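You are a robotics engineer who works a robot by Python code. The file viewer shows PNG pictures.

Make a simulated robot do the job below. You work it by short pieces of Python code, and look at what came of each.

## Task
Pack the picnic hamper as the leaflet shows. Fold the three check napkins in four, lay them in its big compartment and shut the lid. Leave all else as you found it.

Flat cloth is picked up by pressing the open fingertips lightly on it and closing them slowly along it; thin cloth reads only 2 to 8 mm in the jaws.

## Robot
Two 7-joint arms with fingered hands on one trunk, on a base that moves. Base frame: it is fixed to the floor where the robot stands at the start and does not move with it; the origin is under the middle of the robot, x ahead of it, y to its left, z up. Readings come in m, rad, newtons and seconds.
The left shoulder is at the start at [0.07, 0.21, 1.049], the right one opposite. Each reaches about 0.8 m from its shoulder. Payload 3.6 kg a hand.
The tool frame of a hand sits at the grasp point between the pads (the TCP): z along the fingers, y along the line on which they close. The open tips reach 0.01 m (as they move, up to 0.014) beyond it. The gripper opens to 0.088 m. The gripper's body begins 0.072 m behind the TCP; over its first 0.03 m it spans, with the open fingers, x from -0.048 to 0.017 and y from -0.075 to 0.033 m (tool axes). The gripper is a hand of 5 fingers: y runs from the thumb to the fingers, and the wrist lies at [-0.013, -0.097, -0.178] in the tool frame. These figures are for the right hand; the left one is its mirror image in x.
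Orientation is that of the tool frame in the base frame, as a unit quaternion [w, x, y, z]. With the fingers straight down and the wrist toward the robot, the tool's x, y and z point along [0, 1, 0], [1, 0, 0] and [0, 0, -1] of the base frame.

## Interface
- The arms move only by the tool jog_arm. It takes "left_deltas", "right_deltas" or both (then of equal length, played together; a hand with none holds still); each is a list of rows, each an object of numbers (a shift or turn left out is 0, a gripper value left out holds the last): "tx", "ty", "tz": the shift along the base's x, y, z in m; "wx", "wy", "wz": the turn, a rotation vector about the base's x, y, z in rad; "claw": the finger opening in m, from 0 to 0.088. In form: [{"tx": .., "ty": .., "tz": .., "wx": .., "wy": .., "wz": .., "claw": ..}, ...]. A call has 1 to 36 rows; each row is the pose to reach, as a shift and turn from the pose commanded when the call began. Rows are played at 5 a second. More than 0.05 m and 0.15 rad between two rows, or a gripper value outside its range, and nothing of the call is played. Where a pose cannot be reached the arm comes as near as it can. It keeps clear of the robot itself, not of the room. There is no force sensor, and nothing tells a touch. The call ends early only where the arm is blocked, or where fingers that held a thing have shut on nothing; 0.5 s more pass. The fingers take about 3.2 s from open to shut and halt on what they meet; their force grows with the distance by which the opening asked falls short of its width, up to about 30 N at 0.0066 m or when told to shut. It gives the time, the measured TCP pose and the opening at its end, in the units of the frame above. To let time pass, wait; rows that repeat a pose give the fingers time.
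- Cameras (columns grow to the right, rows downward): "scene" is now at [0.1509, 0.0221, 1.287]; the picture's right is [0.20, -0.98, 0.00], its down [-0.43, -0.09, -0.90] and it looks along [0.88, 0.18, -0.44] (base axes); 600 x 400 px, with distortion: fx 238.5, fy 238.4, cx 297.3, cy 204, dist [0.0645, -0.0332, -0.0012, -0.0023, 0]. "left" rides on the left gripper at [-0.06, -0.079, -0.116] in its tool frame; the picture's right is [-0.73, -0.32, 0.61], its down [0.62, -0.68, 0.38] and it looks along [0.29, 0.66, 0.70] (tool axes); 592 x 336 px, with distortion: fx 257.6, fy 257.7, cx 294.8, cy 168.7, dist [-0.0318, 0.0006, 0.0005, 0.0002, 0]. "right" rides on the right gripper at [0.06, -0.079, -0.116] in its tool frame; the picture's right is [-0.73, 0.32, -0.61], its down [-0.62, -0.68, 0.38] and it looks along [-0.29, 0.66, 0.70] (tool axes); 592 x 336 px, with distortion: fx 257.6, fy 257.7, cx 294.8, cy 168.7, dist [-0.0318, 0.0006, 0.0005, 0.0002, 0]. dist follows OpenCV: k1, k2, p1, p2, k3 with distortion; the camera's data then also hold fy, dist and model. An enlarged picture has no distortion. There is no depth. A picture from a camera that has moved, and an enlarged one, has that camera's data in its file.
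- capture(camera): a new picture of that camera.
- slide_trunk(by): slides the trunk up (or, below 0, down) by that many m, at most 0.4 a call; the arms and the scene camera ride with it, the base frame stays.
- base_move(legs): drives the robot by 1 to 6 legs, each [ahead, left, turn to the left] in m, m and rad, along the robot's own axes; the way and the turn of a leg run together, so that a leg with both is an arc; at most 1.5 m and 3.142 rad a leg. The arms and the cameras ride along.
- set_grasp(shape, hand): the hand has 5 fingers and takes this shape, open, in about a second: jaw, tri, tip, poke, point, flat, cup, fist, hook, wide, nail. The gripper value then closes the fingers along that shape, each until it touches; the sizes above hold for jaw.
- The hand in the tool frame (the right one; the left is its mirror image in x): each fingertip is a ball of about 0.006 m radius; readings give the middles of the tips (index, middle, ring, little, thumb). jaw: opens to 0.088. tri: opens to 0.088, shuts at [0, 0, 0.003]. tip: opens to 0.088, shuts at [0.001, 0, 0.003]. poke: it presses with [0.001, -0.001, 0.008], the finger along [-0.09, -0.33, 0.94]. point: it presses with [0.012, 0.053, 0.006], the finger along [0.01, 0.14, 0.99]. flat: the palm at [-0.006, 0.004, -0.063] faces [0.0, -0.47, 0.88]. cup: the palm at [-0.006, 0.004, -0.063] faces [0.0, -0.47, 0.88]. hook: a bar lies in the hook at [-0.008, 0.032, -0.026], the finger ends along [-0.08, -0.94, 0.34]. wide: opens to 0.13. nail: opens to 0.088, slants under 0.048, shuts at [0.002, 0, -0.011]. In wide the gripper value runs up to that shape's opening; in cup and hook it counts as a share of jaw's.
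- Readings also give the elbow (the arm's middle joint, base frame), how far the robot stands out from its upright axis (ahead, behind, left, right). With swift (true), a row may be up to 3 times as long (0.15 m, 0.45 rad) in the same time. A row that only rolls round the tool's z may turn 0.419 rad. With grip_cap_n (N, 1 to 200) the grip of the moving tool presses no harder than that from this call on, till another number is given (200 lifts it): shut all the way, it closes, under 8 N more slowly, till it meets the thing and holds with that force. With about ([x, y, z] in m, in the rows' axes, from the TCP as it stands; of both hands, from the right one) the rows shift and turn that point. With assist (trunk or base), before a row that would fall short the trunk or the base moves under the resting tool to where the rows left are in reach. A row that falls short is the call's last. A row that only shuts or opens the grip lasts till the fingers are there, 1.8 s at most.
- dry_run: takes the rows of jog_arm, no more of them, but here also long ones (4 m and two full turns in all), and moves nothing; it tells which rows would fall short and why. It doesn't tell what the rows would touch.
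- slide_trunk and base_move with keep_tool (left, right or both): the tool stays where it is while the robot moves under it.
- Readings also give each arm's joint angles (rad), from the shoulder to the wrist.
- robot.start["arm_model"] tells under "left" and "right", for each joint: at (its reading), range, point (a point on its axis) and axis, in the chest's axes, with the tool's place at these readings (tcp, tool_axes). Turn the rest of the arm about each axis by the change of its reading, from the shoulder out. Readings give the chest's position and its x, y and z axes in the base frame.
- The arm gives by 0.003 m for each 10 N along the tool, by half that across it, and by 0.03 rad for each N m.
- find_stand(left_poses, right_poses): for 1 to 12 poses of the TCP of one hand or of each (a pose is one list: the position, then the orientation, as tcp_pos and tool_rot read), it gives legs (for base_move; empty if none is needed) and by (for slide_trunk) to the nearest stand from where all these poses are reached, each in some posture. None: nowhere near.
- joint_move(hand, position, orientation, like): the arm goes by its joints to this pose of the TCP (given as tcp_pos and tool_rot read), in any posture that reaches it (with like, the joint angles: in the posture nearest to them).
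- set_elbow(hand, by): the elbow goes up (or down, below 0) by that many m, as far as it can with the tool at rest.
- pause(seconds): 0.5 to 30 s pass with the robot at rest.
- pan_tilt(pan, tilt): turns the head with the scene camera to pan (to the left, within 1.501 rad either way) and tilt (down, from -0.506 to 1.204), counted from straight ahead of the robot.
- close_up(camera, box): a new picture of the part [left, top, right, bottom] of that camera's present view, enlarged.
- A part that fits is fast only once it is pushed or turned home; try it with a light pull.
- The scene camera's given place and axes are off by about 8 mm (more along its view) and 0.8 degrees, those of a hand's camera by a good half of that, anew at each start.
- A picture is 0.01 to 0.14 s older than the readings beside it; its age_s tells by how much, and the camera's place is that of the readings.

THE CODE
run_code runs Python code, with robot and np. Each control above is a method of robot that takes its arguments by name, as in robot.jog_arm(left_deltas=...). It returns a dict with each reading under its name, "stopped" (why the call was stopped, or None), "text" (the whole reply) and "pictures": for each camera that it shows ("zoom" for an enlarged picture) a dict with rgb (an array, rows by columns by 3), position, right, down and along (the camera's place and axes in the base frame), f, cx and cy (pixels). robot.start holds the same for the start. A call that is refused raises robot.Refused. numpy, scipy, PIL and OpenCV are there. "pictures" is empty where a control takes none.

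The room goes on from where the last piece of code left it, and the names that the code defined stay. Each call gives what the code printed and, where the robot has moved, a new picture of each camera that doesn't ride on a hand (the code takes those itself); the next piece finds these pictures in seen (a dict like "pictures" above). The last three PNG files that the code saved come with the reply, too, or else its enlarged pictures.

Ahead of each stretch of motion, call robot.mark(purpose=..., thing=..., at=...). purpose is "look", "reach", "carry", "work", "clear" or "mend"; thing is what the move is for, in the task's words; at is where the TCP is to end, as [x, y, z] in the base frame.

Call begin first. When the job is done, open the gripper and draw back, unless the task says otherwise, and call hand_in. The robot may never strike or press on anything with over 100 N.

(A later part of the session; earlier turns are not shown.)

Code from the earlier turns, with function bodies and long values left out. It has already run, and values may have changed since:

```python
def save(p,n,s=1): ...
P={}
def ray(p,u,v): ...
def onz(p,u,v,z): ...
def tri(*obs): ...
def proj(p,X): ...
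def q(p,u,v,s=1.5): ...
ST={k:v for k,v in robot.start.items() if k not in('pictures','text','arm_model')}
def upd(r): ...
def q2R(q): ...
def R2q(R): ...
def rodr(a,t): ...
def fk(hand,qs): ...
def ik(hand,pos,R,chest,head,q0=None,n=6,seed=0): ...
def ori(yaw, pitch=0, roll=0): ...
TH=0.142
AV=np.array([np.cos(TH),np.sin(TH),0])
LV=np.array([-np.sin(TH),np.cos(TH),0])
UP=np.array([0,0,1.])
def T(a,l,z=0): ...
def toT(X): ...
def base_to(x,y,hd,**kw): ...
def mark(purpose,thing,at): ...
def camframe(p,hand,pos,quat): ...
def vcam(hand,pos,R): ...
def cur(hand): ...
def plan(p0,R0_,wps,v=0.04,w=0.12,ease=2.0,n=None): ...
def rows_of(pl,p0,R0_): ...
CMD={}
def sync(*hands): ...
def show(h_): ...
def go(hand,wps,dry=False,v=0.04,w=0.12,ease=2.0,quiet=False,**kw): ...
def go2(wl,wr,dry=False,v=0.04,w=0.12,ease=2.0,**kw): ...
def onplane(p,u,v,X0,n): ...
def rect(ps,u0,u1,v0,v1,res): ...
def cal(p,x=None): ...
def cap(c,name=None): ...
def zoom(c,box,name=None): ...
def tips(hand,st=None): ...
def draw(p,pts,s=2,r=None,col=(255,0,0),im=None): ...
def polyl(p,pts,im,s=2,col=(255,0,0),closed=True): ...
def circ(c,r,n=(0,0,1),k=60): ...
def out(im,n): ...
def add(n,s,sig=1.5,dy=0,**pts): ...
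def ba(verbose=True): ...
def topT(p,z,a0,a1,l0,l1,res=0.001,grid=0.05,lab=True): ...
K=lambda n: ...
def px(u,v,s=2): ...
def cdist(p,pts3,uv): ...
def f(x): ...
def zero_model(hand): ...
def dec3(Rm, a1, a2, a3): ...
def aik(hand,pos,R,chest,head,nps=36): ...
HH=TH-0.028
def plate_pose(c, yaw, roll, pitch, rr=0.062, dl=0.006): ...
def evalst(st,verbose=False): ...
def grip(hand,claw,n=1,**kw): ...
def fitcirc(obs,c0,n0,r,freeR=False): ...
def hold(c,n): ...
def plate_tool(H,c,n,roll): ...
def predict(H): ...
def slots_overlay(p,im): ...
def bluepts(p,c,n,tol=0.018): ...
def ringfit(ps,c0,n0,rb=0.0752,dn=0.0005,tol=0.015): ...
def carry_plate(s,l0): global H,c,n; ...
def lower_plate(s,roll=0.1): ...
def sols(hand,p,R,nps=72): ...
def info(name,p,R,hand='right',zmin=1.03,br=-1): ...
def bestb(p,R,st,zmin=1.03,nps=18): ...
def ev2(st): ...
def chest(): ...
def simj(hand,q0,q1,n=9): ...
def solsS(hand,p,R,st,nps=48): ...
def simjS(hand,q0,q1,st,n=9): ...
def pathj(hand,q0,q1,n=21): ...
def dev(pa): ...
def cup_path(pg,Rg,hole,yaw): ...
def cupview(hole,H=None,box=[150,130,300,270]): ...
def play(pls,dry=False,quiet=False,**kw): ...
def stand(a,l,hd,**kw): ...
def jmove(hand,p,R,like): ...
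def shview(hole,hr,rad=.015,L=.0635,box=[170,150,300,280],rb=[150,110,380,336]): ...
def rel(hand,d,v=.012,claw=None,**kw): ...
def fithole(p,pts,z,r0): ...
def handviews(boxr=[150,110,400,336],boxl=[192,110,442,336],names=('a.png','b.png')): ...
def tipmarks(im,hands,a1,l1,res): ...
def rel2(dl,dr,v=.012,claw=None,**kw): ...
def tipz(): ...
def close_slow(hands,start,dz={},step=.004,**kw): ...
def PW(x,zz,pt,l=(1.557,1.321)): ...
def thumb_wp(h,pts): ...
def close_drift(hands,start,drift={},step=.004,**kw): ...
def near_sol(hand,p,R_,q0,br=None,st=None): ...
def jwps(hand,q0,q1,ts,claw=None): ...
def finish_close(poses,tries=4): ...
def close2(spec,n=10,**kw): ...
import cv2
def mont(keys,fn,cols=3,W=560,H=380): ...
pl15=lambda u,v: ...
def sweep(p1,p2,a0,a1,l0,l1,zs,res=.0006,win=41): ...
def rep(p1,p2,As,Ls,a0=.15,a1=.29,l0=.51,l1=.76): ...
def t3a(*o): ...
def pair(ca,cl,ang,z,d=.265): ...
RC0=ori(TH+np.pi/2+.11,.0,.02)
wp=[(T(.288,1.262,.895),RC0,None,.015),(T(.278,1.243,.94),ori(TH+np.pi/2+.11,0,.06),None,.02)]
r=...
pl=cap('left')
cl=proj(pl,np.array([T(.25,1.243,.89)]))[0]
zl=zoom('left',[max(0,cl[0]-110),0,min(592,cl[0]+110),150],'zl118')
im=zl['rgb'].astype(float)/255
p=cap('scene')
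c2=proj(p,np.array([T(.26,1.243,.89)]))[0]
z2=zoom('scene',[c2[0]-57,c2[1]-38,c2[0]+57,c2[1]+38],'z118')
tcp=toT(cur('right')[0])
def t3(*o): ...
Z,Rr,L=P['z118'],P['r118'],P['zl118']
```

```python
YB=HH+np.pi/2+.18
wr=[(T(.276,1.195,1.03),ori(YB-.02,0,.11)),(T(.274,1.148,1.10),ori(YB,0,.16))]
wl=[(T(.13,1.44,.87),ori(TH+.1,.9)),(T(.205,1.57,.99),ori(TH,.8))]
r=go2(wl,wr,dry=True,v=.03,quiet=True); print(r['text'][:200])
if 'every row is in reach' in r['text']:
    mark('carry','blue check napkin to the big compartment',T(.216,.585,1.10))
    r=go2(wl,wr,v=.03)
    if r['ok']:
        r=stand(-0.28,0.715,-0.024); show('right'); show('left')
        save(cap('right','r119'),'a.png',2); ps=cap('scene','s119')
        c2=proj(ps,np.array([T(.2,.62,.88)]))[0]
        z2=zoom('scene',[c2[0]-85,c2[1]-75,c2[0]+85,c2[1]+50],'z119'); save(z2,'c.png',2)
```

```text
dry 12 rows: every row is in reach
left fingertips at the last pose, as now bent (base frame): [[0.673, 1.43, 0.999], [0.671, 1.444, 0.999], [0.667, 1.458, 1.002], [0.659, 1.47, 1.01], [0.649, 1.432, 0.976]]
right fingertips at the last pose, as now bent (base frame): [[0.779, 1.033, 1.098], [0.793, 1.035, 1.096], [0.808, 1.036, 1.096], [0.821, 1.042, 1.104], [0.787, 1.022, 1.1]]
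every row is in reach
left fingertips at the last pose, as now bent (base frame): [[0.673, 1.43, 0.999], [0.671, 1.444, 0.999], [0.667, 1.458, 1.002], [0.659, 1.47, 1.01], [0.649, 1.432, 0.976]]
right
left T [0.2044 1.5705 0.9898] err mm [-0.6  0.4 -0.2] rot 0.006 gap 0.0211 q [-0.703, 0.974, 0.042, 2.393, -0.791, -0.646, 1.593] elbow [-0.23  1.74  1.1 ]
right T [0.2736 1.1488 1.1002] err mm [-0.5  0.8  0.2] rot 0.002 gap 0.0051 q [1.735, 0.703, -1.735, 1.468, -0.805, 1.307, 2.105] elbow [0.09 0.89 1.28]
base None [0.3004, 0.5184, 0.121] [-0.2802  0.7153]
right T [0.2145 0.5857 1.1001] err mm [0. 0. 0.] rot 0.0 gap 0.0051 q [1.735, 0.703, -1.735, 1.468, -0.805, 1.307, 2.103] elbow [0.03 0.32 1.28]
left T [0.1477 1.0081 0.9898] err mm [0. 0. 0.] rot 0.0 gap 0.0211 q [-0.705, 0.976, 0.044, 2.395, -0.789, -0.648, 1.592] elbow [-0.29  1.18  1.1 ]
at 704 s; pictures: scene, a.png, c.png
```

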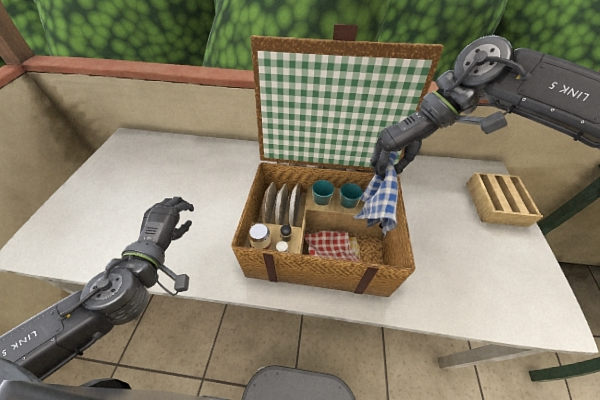

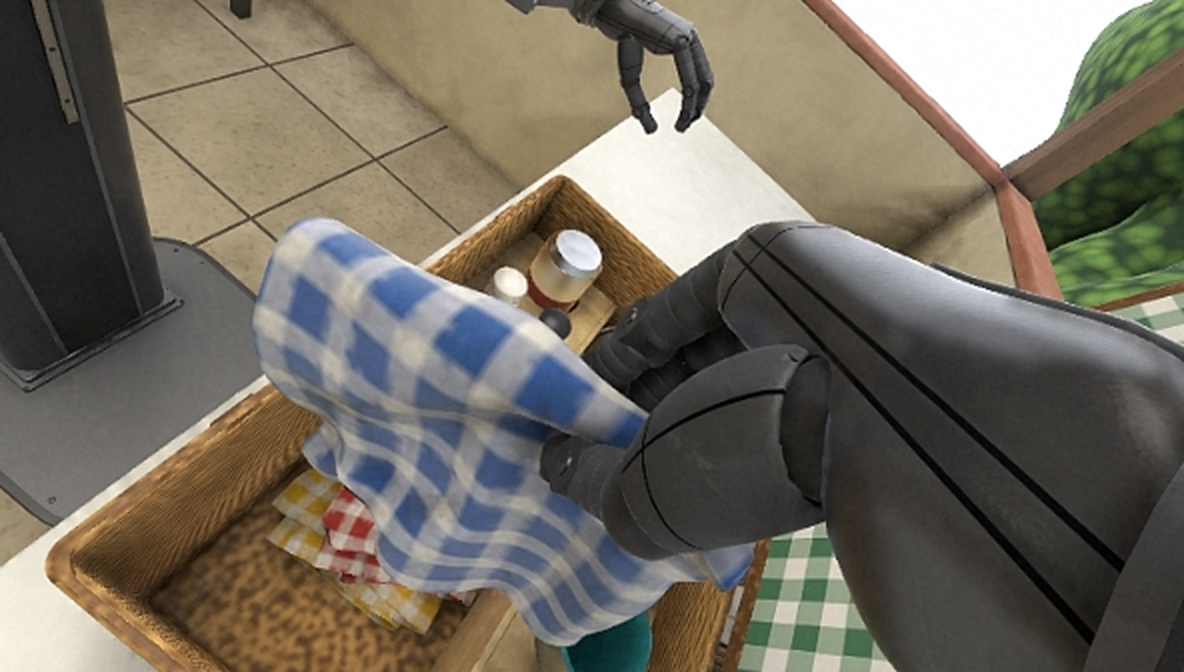

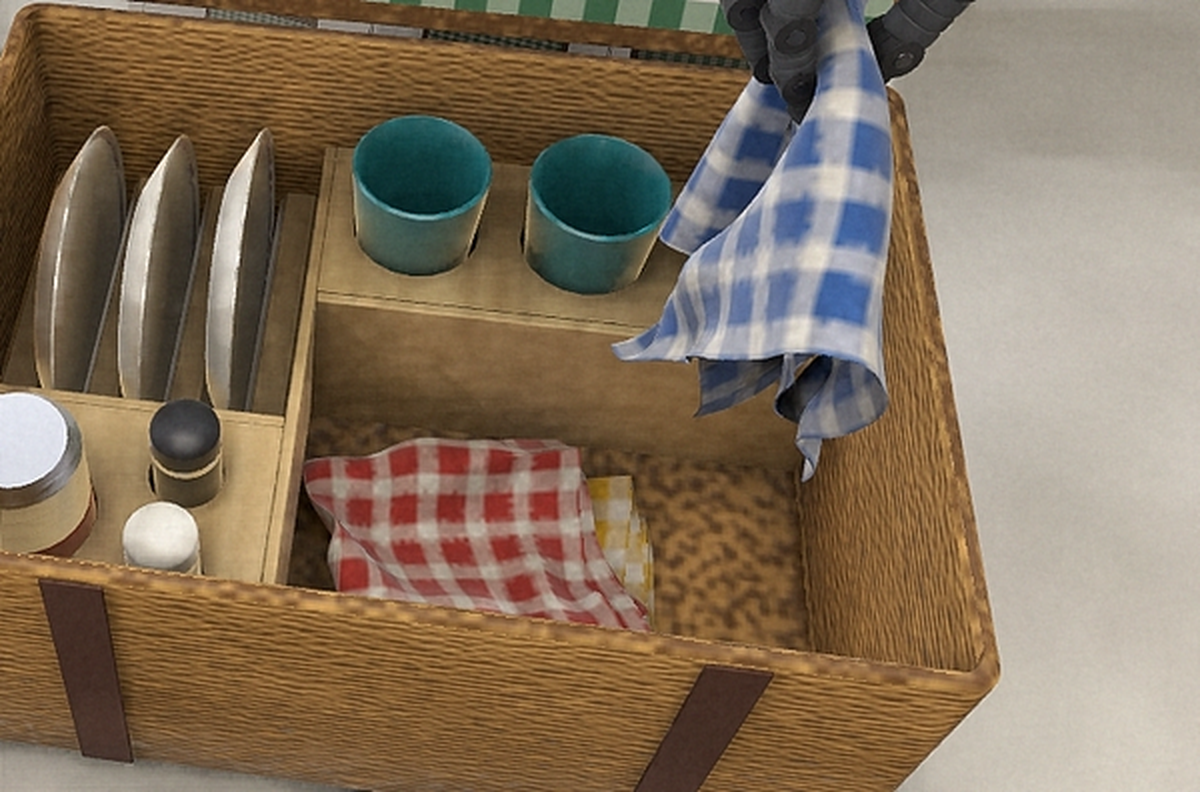

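```python
tcp=toT(cur('right')[0]); Z,Rr=P['z119'],P['r119']
pl=cap('left','l119'); save(pl,'a.png',2)
print('ridge near',t3((Z,*px(815,356)),(Rr,*px(315,220))))
print('right outer corner',t3((Z,*px(808,478)),(Rr,*px(305,452))))
print('right far corner',[np.round(toT(onz(Rr,*px(565,645),tcp[2]-d)),3).tolist() for d in (.1,.11,.12)])
print('left far corner',[np.round(toT(onz(Z,*px(662,238),tcp[2]-d)),3).tolist() for d in (.1,.11,.12)])
print('left flare',[np.round(toT(onz(Z,*px(614,348),tcp[2]-d)),3).tolist() for d in (.11,.12)])
print('rim front inner',[np.round(toT(onz(Z,*px(*uv),.936)),3).tolist() for uv in [(300,586),(650,634),(960,672)]])
print('insert front',[np.round(toT(onz(Z,*px(*uv),.862)),3).tolist() for uv in [(320,303),(640,340)]])
print('red near corner', toT(onz(Rr,*px(345,582),.775)),toT(onz(Rr,*px(325,520),.775)),toT(onz(Rr,*px(345,487),.775)))
```

```text
ridge near (array([-0.099,  0.011, -0.012]), [0.0058, 0.0058])
right outer corner (array([-0.07 , -0.016, -0.117]), [0.002, 0.002])
right far corner [[0.279, 0.567, 1.0], [0.283, 0.57, 0.99], [0.287, 0.573, 0.98]]
left far corner [[0.234, 0.621, 1.0], [0.243, 0.619, 0.99], [0.251, 0.617, 0.98]]
left flare [[0.188, 0.638, 0.99], [0.195, 0.636, 0.98]]
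rim front inner [[0.106, 0.744, 0.936], [0.103, 0.617, 0.936], [0.102, 0.51, 0.936]]
insert front [[0.292, 0.752, 0.862], [0.289, 0.601, 0.862]]
red near corner [0.1956 0.5716 0.775 ] [0.1537 0.5957 0.775 ] [0.1474 0.623  0.775 ]
at 704 s; pictures: a.png
```

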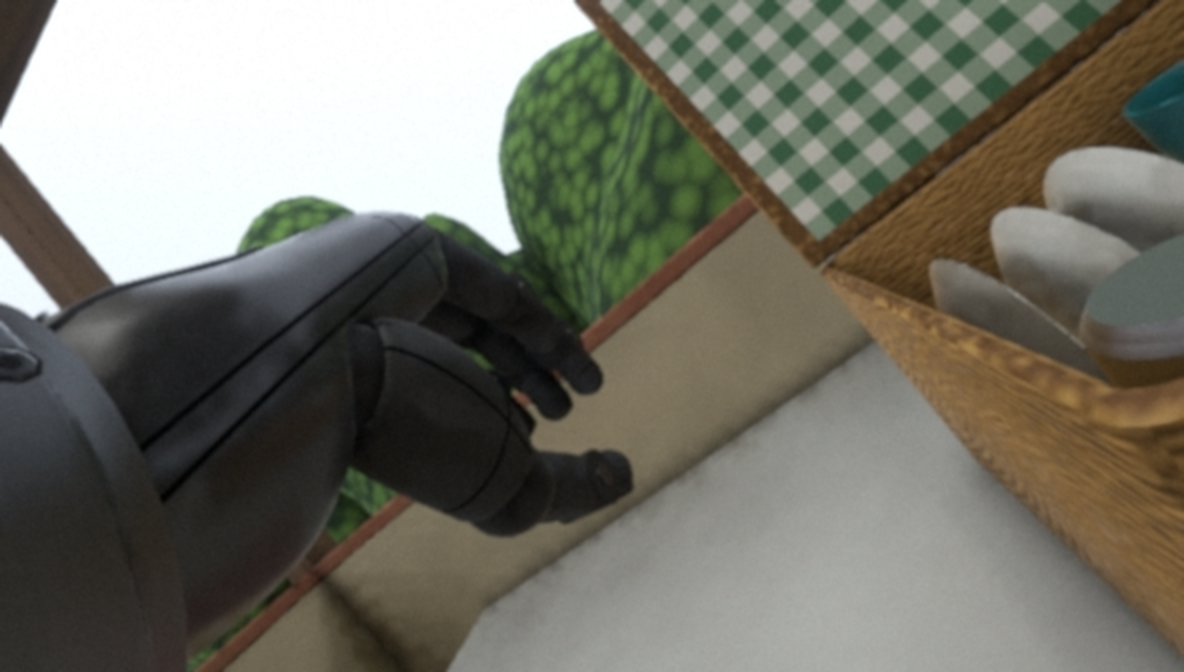

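```python
aa=.211
Q=[(T(aa,.569,1.04),ori(YB,-.1,.16)),(T(aa,.554,.97),ori(YB,-.3,.16)),(T(aa,.543,.917),ori(YB,-.42,.16)),(T(aa,.546,.895),ori(YB,-.42,.15))]
Q2=[(T(aa,.565,.89),ori(YB,-.42,.13)),(T(aa,.59,.884),ori(YB,-.36,.11)),(T(aa,.635,.876),ori(YB-.03,-.2,.09)),(T(aa,.668,.856),ori(YB-.06,-.04,.08)),(T(aa,.689,.829),ori(YB-.1,.06,.08)),(T(aa,.695,.806),ori(YB-.13,.14,.08))]
r2=go('right',Q+Q2,dry=True,v=.025,quiet=True); print(r2['text'][:200])
r=go('right',Q,dry=True,v=.025,quiet=True); print(r['text'][:40])
if 'every row is in reach' in r['text'] and 'every row is in reach' in r2['text']:
    mark('carry','blue check napkin into the big compartment',T(aa,.695,.806))
    r=go('right',Q,v=.025)
    save(cap('right','r120'),'a.png',2)
    c2=proj(cap('scene'),np.array([T(.2,.62,.83)]))[0]
    z2=zoom('scene',[c2[0]-60,c2[1]-50,c2[0]+66,c2[1]+34],'z120'); save(z2,'c.png',2)
```

```text
dry 18 rows: every row is in reach
right fingertips at the last pose, as now bent (base frame): [[0.783, 0.577, 0.805], [0.797, 0.577, 0.804], [0.811, 0.576, 0.805], [0.825, 0.579, 0.814], [0.789, 0.565, 0.806]]
every row is in reach
right fingertips at the last pose, as now bent (base frame): [[0.783, 0.577, 0.805], [0.797, 0.577, 0.804], [0.811, 0.576, 0.805], [0.825, 0.579, 0.814], [0.789, 0.565, 0.806]]
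dry 11 rows: every row is in reach
right fingertips at the last pose, as now bent (base frame): [[0.803, 0.427, 0.889], [0.817, 0.428, 0.888], [0.832, 0.429, 0.891], [0.844, 0.438, 0.897], [0.81, 0.417, 0.897]]
every row is in reach
right fingertips a
right T [0.2109 0.5466 0.8953] err mm [-0.2  0.5  0.3] rot 0.006 gap 0.0051 q [1.576, 0.538, -2.086, 1.424, -1.192, 1.035, 2.187] elbow [0.06 0.36 1.23]
at 707 s; pictures: scene, a.png, c.png
```

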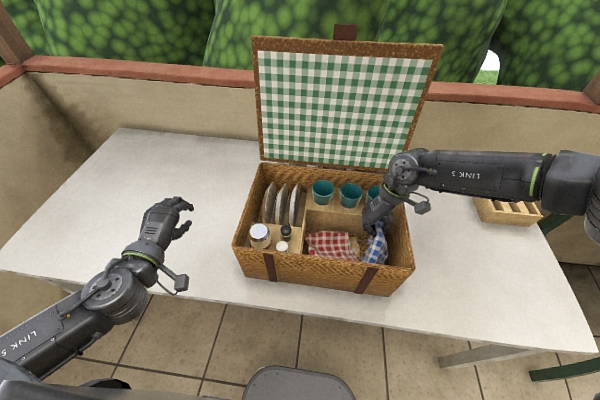

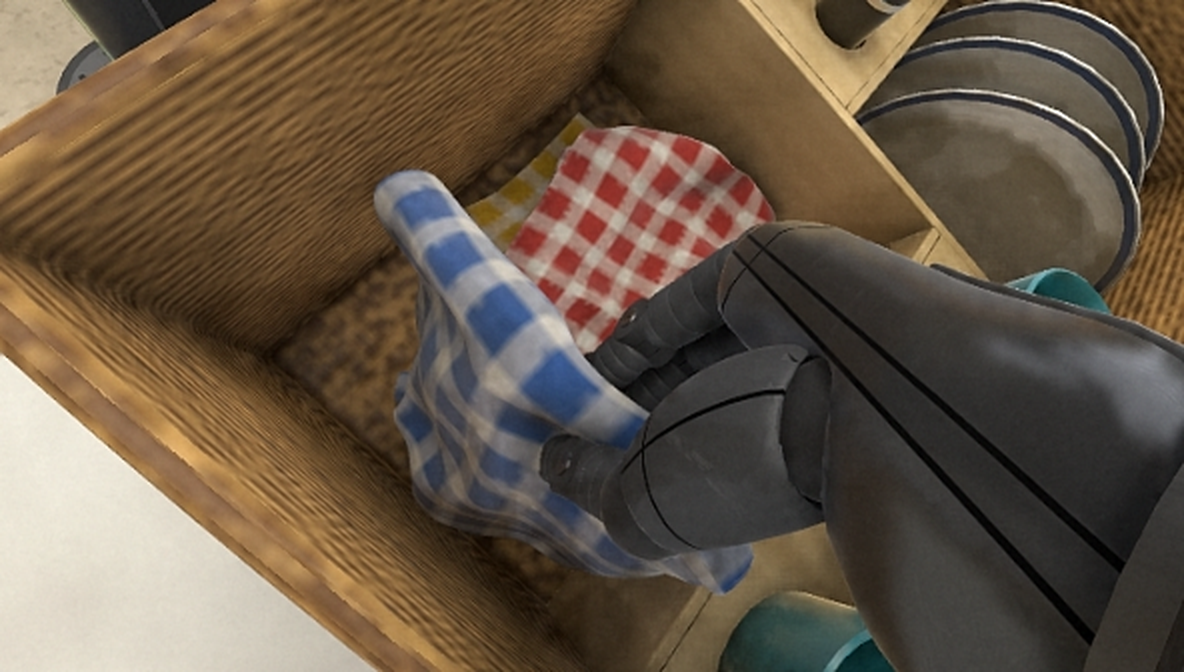

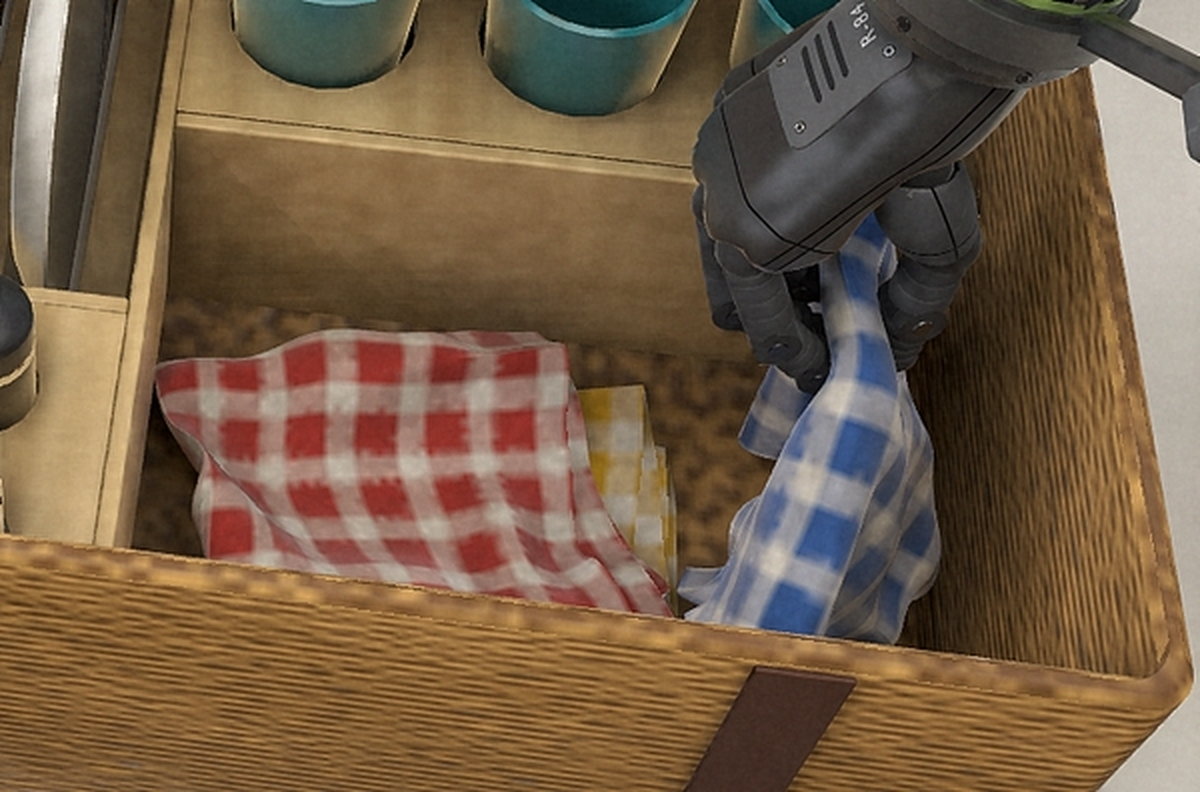

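```python
Qa=[(T(aa,.566,.891),ori(YB+.02,-.42,.13)),(T(aa,.59,.884),ori(YB+.02,-.36,.11)),(T(aa,.636,.875),ori(YB,-.2,.09))]
r=go('right',Qa,dry=True,v=.015,quiet=True); print(r['text'][:30])
if 'every row is in reach' in r['text']:
    r=go('right',Qa,v=.015)
    save(cap('right','r121'),'a.png',2)
    z2=zoom('scene',[c2[0]-60,c2[1]-50,c2[0]+66,c2[1]+34],'z121'); save(z2,'c.png',2)
```

```text
dry 9 rows: every row is in reach
right fingertips at the last pose, as now bent (base frame): [[0.79, 0.517, 0.871], [0.804, 0.519, 0.87], [0.819, 0.519, 0.872], [0.831, 0.527, 0.881], [0.798, 0.506, 0.876]]
every row is in reach
right fi
right T [0.211  0.6355 0.8751] err mm [ 0.  -0.5  0.1] rot 0.004 gap 0.0051 q [1.44, 0.45, -1.96, 1.365, -1.121, 0.899, 2.11] elbow [0.07 0.39 1.2 ]
at 710 s; pictures: scene, a.png, c.png
```

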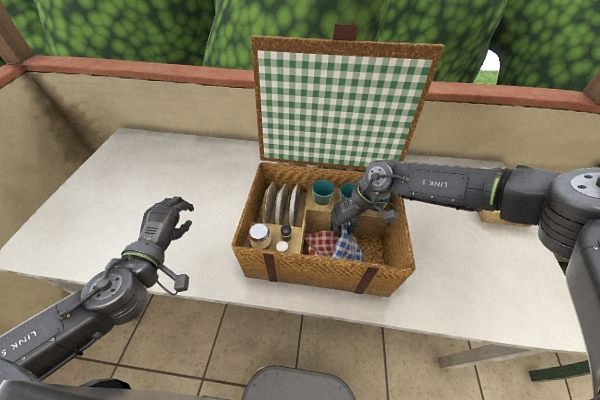

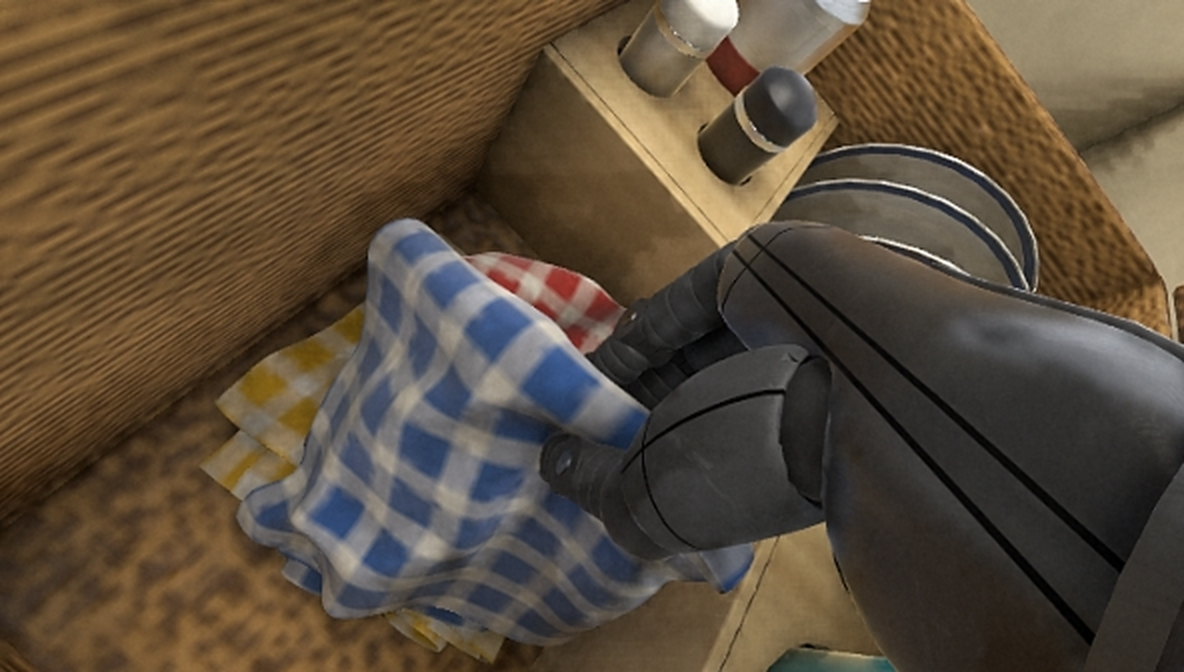

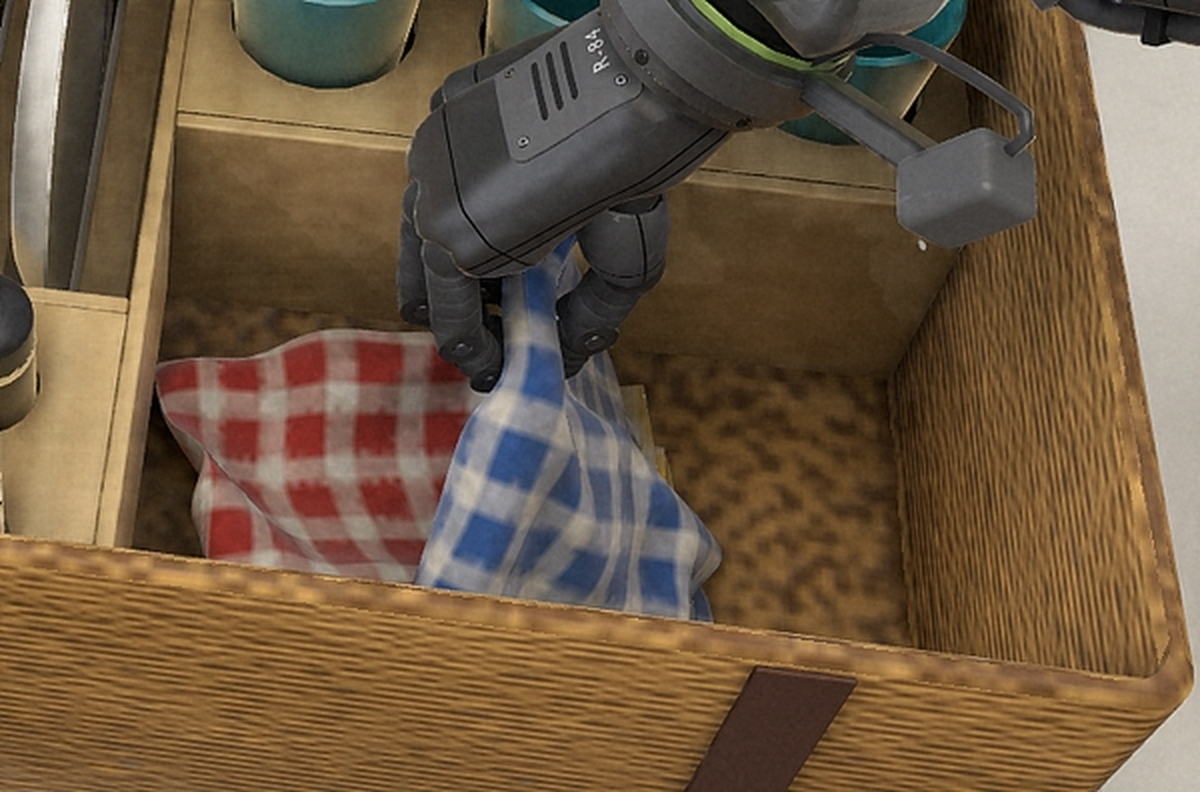

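```python
Qb=[(T(aa,.673,.855),ori(YB-.01,-.04,.09)),(T(aa,.695,.828),ori(YB-.03,.06,.09)),(T(aa,.701,.806),ori(YB-.05,.14,.09))]
r=go('right',Qb,dry=True,v=.015,quiet=True); print(r['text'][:30])
if 'every row is in reach' in r['text']:
    r=go('right',Qb,v=.015)
    save(cap('right','r122'),'a.png',2)
    z2=zoom('scene',[c2[0]-60,c2[1]-50,c2[0]+66,c2[1]+34],'z122'); save(z2,'c.png',2)
```

```text
dry 9 rows: every row is in reach
right fingertips at the last pose, as now bent (base frame): [[0.781, 0.582, 0.805], [0.795, 0.584, 0.804], [0.81, 0.583, 0.805], [0.823, 0.587, 0.814], [0.788, 0.571, 0.806]]
every row is in reach
right fi
right T [0.2111 0.7005 0.8062] err mm [ 0.1 -0.5  0.2] rot 0.004 gap 0.0051 q [1.103, 0.342, -1.719, 1.045, -0.904, 0.843, 1.71] elbow [0.05 0.42 1.11]
at 712 s; pictures: scene, a.png, c.png
```

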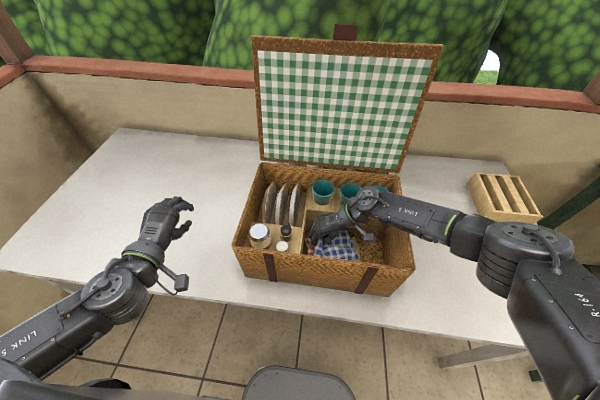

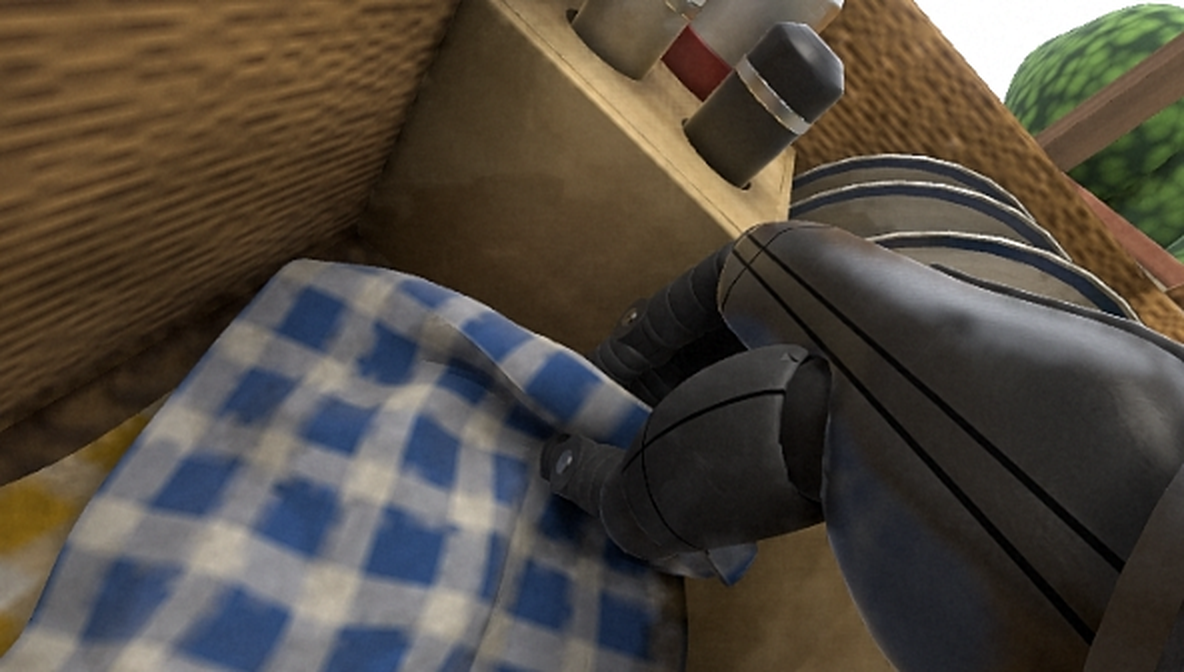

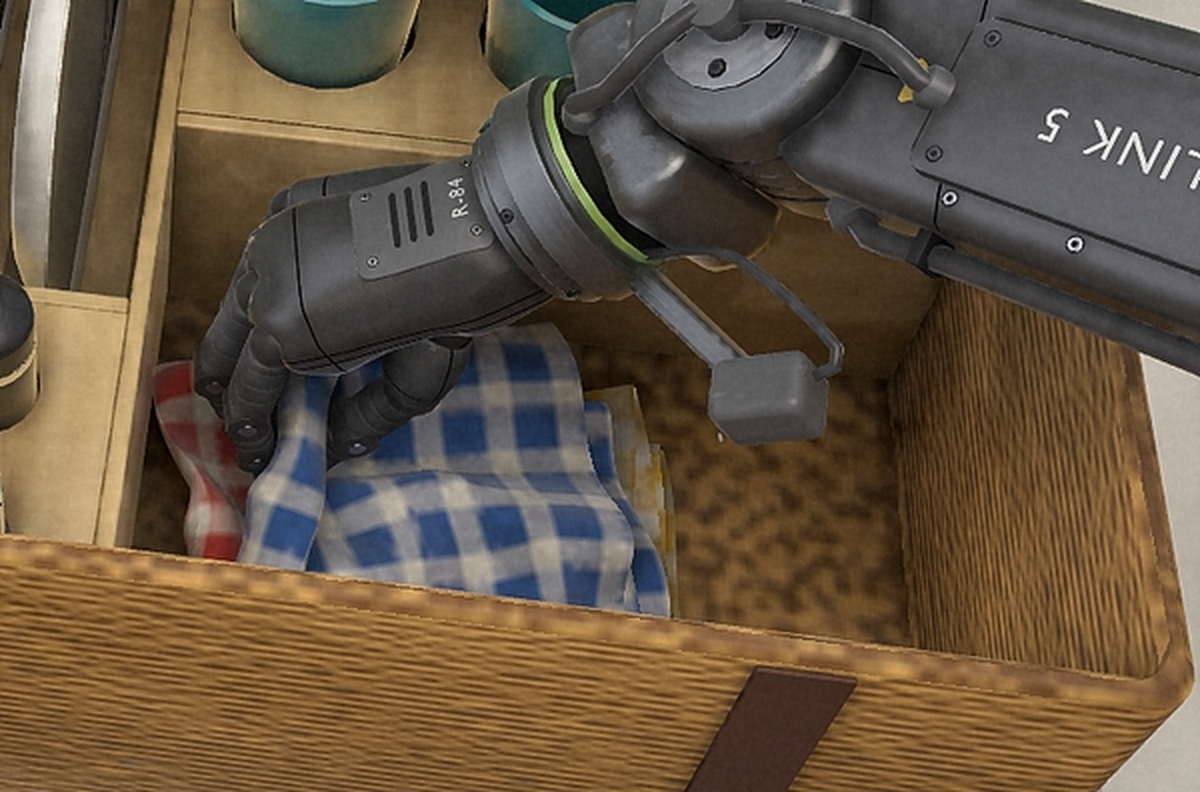

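```python
mark('clear','blue check napkin',T(.2,.665,1.02))
p_,R_=CMD['right'][:2]
pls=[(p_+dl*LV+dz*UP,R_,.03) for dl,dz in [(-.001,0),(-.002,.001),(-.003,.002),(-.004,.005),(-.004,.011)]]
pls+=plan(pls[-1][0],R_,[(T(.21,.697,.862),R_,.03,.014),(T(.208,.69,.92),ori(YB-.08,.1,.05),.03,.025),(T(.205,.665,1.02),ori(YB-.15,0,.0),.04,.035)],ease=1)
r=play({'right':pls},dry=True,quiet=True); print(r['text'][:30])
if 'every row is in reach' in r['text']:
    r=play({'right':pls})
    z=zoom('right',[130,130,400,336],'zr123'); out(z['rgb'],'a.png')
    z2=zoom('scene',[c2[0]-60,c2[1]-50,c2[0]+66,c2[1]+34],'z123'); save(z2,'b.png',2)
    out(topT(cap('right','r123'),0.785,0.09,0.31,0.49,0.77,res=0.0003,grid=0.025),'c.png')
```

```text
dry 15 rows: every row is in reach
right fingertips at the last pose, as now bent (base frame): [[0.781, 0.546, 1.017], [0.796, 0.546, 1.017], [0.81, 0.544, 1.02], [0.823, 0.548, 1.03], [0.787, 0.535, 1.02]]
every row is in reach
right fi
right T [0.2049 0.6644 1.02  ] err mm [-0.  -0.6  0. ] rot 0.002 gap 0.0388 q [1.667, 0.641, -1.848, 1.705, -1.084, 0.819, 2.377] elbow [0.04 0.34 1.26]
at 716 s; pictures: scene, a.png, b.png, c.png
```

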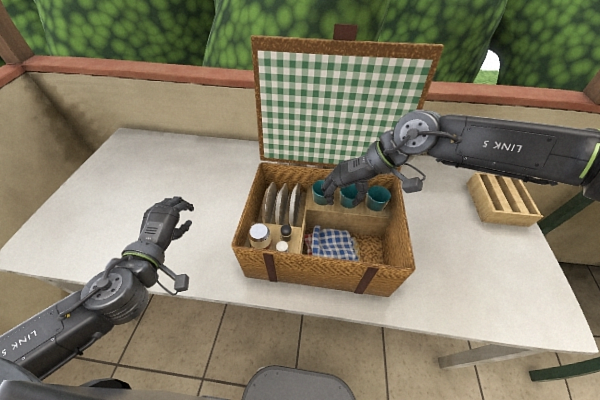

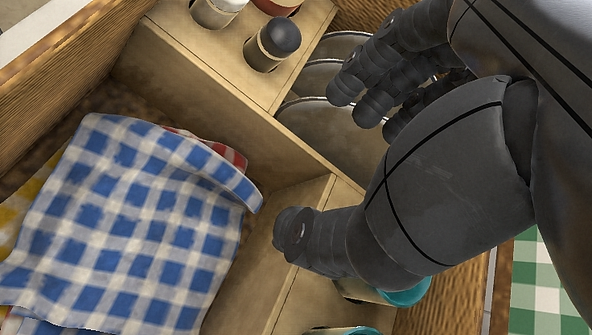

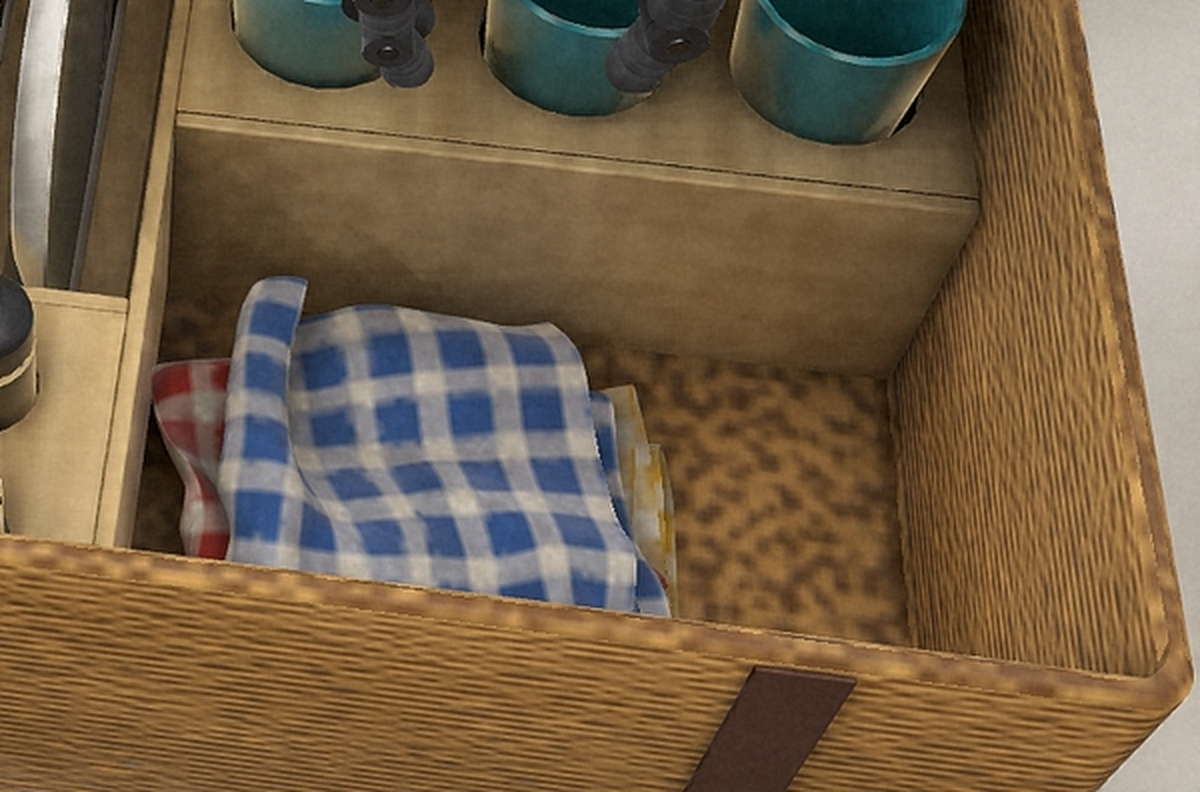

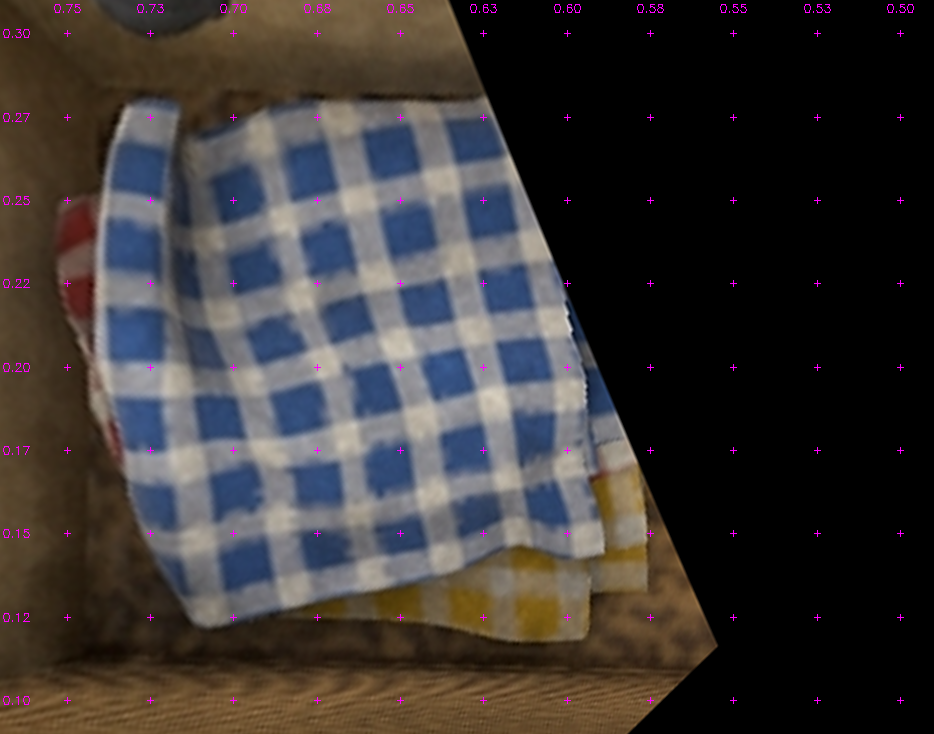

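```python
show('right'); show('left'); print(ST['t'])
z=zoom('right',[130,130,400,336],'zr124'); z2=zoom('scene',[c2[0]-60,c2[1]-50,c2[0]+66,c2[1]+34],'z124')
zs=np.arange(.76,.845,.002)
H,Sc=sweep(P['z124'],P['zr124'],.15,.29,.59,.76,zs,win=31)
Ls=(.73,.72,.71,.70,.69,.67,.65,.63)
print('     ',Ls)
for a_ in (.27,.255,.24,.225,.21,.195,.18):
    print(a_,[ '%.3f(%.1f)'%(H[int((.29-a_)/.0006),int((.76-l_)/.0006)],Sc[int((.29-a_)/.0006),int((.76-l_)/.0006)]) for l_ in Ls])
zz=zoom('right',[190,180,290,280],'zr125'); out(cv2.resize(zz['rgb'],None,fx=2.5,fy=2.5,interpolation=cv2.INTER_CUBIC),'a.png')
cc=proj(cap('scene'),np.array([T(.235,.705,.80)]))[0]
z3=zoom('scene',[cc[0]-20,cc[1]-17,cc[0]+25,cc[1]+18],'z125'); save(z3,'b.png',2)
print(zz['rgb'].shape,z3['rgb'].shape)
```

```text
right T [0.2049 0.6644 1.02  ] err mm [-0.  -0.6  0. ] rot 0.002 gap 0.0388 q [1.667, 0.641, -1.848, 1.705, -1.084, 0.819, 2.377] elbow [0.04 0.34 1.26]
left T [0.1479 1.0089 0.9896] err mm [ 0.1  0.8 -0.2] rot 0.002 gap 0.0211 q [-0.705, 0.977, 0.044, 2.395, -0.787, -0.649, 1.59] elbow [-0.29  1.18  1.1 ]
715.8
      (0.73, 0.72, 0.71, 0.7, 0.69, 0.67, 0.65, 0.63)
0.27 ['0.776(0.4)', '0.764(0.4)', '0.832(0.6)', '0.828(0.5)', '0.824(0.5)', '0.810(0.7)', '0.800(0.5)', '0.804(0.5)']
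0.255 ['0.786(0.5)', '0.772(0.5)', '0.790(0.2)', '0.792(0.2)', '0.764(0.3)', '0.820(0.6)', '0.810(0.2)', '0.810(0.6)']
0.24 ['0.770(0.3)', '0.776(0.4)', '0.776(0.4)', '0.800(0.4)', '0.814(0.5)', '0.826(0.9)', '0.826(0.8)', '0.820(0.8)']
0.225 ['0.794(0.5)', '0.776(0.4)', '0.778(0.1)', '0.804(0.4)', '0.816(0.6)', '0.820(0.9)', '0.824(0.9)', '0.822(0.7)']
0.21 ['0.770(0.6)', '0.794(0.3)', '0.760(0.1)', '0.808(0.5)', '0.816(0.6)', '0.816(0.8)', '0.818(0.7)', '0.810(0.6)']
0.195 ['0.776(0.1)', '0.842(0.2)', '0.844(0.3)', '0.788(0.4)', '0.816(0.6)', '0.820(0.9)', '0.818(0.7)', '0.820(0.5)']
0.18 ['0.844(0.4)', '0.804(0.2)', '0.834(0.2)', '0.826(0.4)', '0.826(0.2)', '0.826(0.6)', '0.818(0.7)', '0.822(0.7)']
(335, 592, 3) (396, 600, 3)
at 716 s; pictures: a.png, b.png
```

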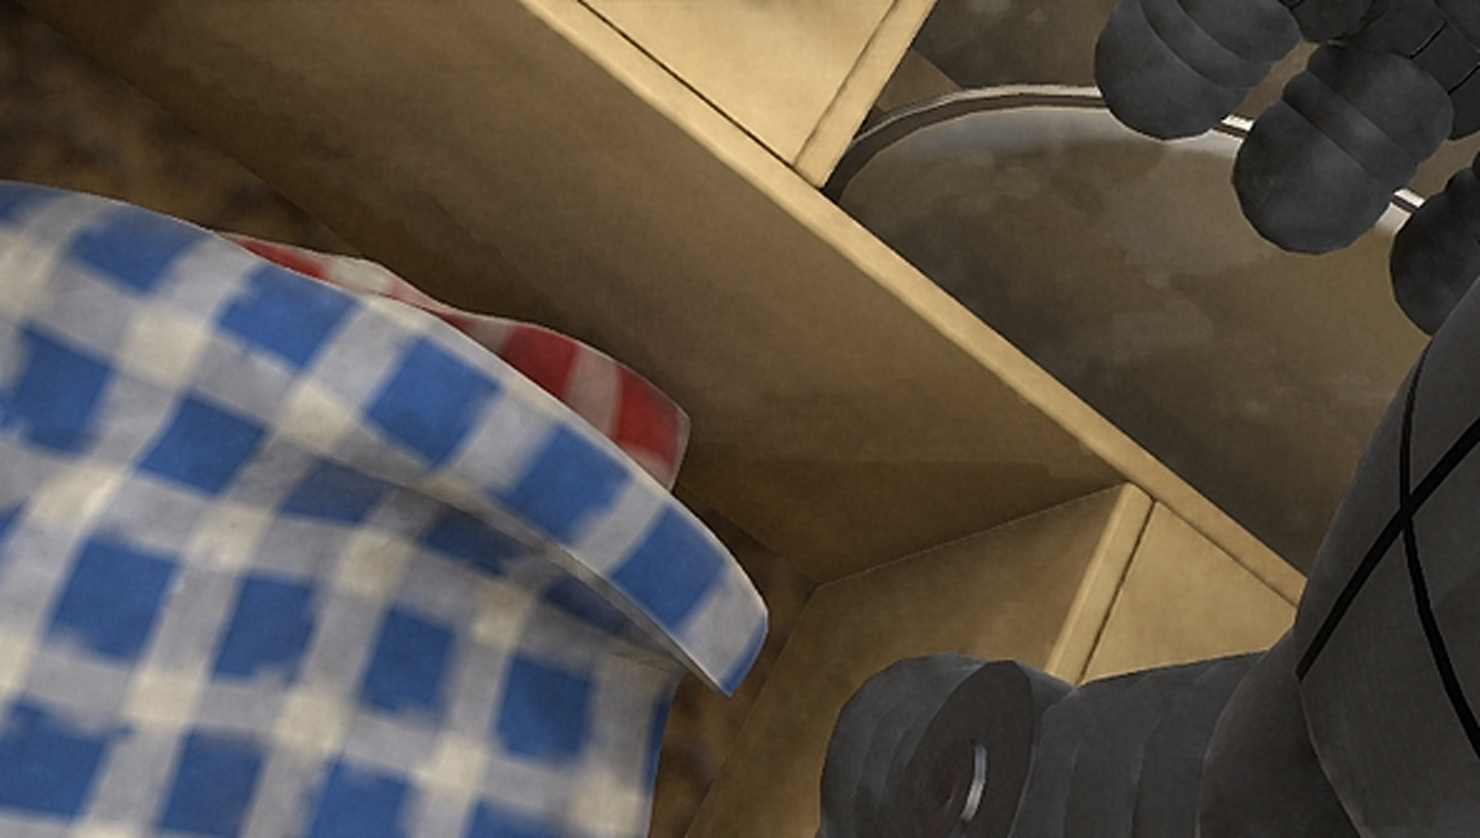

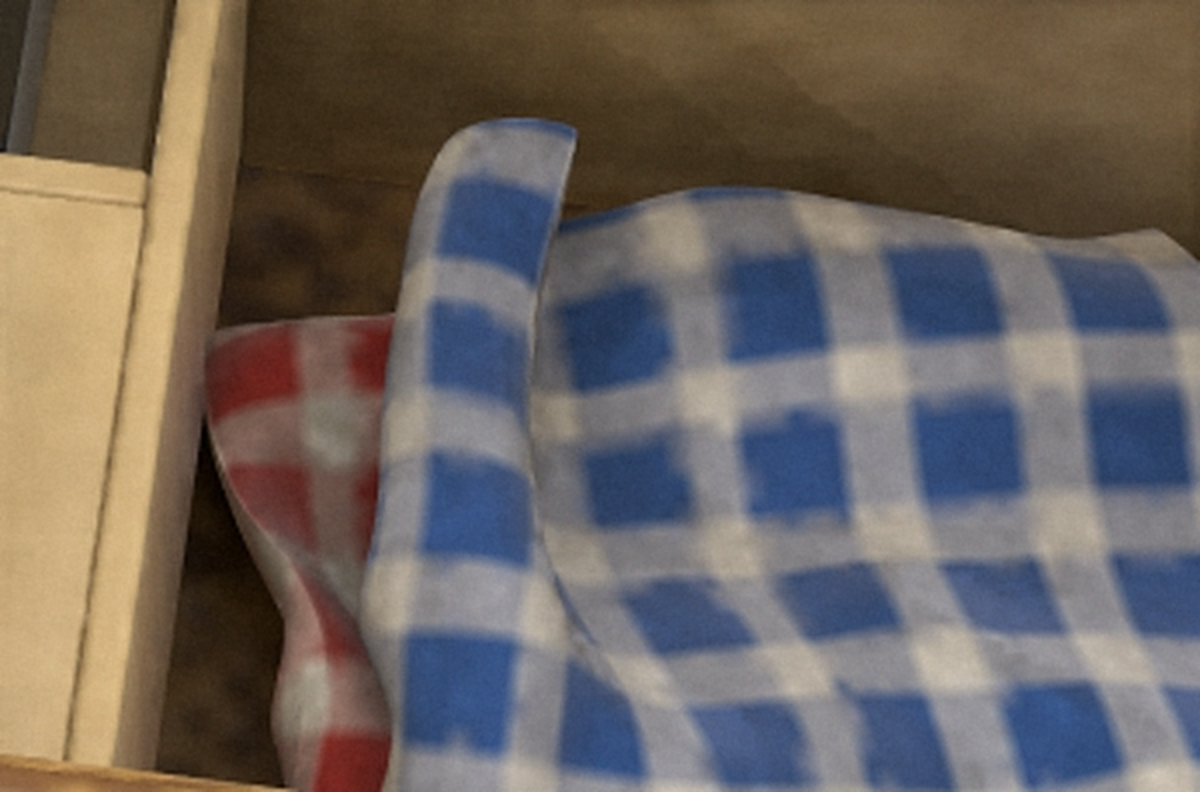

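```python
Z,Rr=P['z125'],P['zr125']; q=lambda u,v: px(u,v,2.5)
print('floor corner',t3a((Z,*px(243,165)),(Rr,*q(820,583))))
print('insert corner (top)',t3a((Z,*px(148,172)),(Rr,*q(795,167))))
print('ridge tip',t3a((Z,*px(576,130)),(Rr,*q(728,695))))
print('ridge blue1',t3a((Z,*px(497,230)),(Rr,*q(672,565))))
print('ridge blue2',t3a((Z,*px(478,355)),(Rr,*q(558,485))))
print('ridge blue3',t3a((Z,*px(477,510)),(Rr,*q(432,400))))
print('ridge blue4',t3a((Z,*px(462,690)),(Rr,*q(288,315))))
print('flat 1',t3a((Z,*px(615,337)),(Rr,*q(545,707))))
print('flat 2',t3a((Z,*px(637,480)),(Rr,*q(413,665))))
print('flat 3',t3a((Z,*px(690,620)),(Rr,*q(265,625))))
print('flat 4',t3a((Z,*px(765,745)),(Rr,*q(115,595))))
print('red tip',t3a((Z,*px(210,345)),(Rr,*q(688,420))))
```

```text
floor corner (array([0.303, 0.753, 0.74 ]), [0.0032, 0.0032])
insert corner (top) (array([0.226, 0.76 , 0.853]), [0.005, 0.005])
ridge tip (array([0.274, 0.704, 0.802]), [0.0042, 0.0042])
ridge blue1 (array([0.253, 0.714, 0.808]), [0.0039, 0.0039])
ridge blue2 (array([0.23 , 0.714, 0.811]), [0.005, 0.005])
ridge blue3 (array([0.205, 0.713, 0.814]), [0.0045, 0.0045])
ridge blue4 (array([0.181, 0.713, 0.811]), [0.0044, 0.0044])
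flat 1 (array([0.255, 0.695, 0.779]), [0.0046, 0.0046])
flat 2 (array([0.233, 0.69 , 0.779]), [0.0048, 0.0048])
flat 3 (array([0.208, 0.682, 0.786]), [0.0048, 0.0048])
flat 4 (array([0.186, 0.672, 0.796]), [0.0044, 0.0044])
red tip (array([0.254, 0.753, 0.767]), [0.0034, 0.0034])
at 716 s; pictures: none, as the robot has not moved
```

```python
Y=HH+np.pi/2
wp=[(T(.222,.667,.88),ori(Y+.03,.04,.02),0.0,.025),(T(.227,.672,.822),ori(Y+.03,.08,.03),0.0,.018),(T(.228,.681,.809),ori(Y+.03,.12,.03),0.0,.01),(T(.228,.702,.808),ori(Y+.03,.21,.03),0.0,.008),(T(.228,.721,.804),ori(Y+.03,.3,.03),0.0,.008)]
r=go('right',wp,dry=True,quiet=True); print(r['text'][:330])
for w_ in wp[1:]:
    print('wrist',toT(w_[0]+w_[1].apply([-.013,-.097,-.178])).round(3),'cam',toT(w_[0]+w_[1].apply([.06,-.079,-.116])).round(3),'knuckle',toT(w_[0]+w_[1].apply([-.04,.036,-.04])).round(3))
if 'every row is in reach' in r['text']:
    mark('work','blue check napkin (smooth its fold flat)',wp[-1][0])
    r=go('right',wp)
    save(cap('right','r126'),'a.png',2)
    z2=zoom('scene',[c2[0]-60,c2[1]-50,c2[0]+66,c2[1]+34],'z126'); save(z2,'c.png',2)
```

```text
dry 18 rows: every row is in reach
right fingertips at the last pose, as now bent (base frame): [[0.794, 0.621, 0.809], [0.808, 0.623, 0.809], [0.822, 0.624, 0.81], [0.835, 0.624, 0.821], [0.806, 0.571, 0.793]]
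every row is in reach
right fingertips at the last pose, as now bent (base frame): [[0.794, 0.621, 0.809], [0.808, 0.623, 0.809], [0.822, 0.624, 0.81], [0.835, 0.624, 0.821], [0.806, 0.571, 0.793]]
wrist [0.246 0.561 0.991] cam [0.171 0.584 0.933] knuckle [0.268 0.705 0.864]
wrist [0.247 0.563 0.974] cam [0.172 0.588 0.916] knuckle [0.269 0.712 0.852]
wrist [0.247 0.57  0.961] cam [0.172 0.6   0.907] knuckle [0.269 0.729 0.853]
wrist [0.247 0.576 0.945] cam [0.172 0.611 0.893] knuckle [0.269 0.744 0.852]
right T [0.2275 0.7209 0.8041] err mm [-0.5 -0.2  0.1] rot 0.004 gap 0.0 q [0.99, 0.339, -1.567, 0.995, -0.838, 0.77, 1.583] elbow [0.03 0.43 1.08]
at 721 s; pictures: scene, a.png, c.png
```

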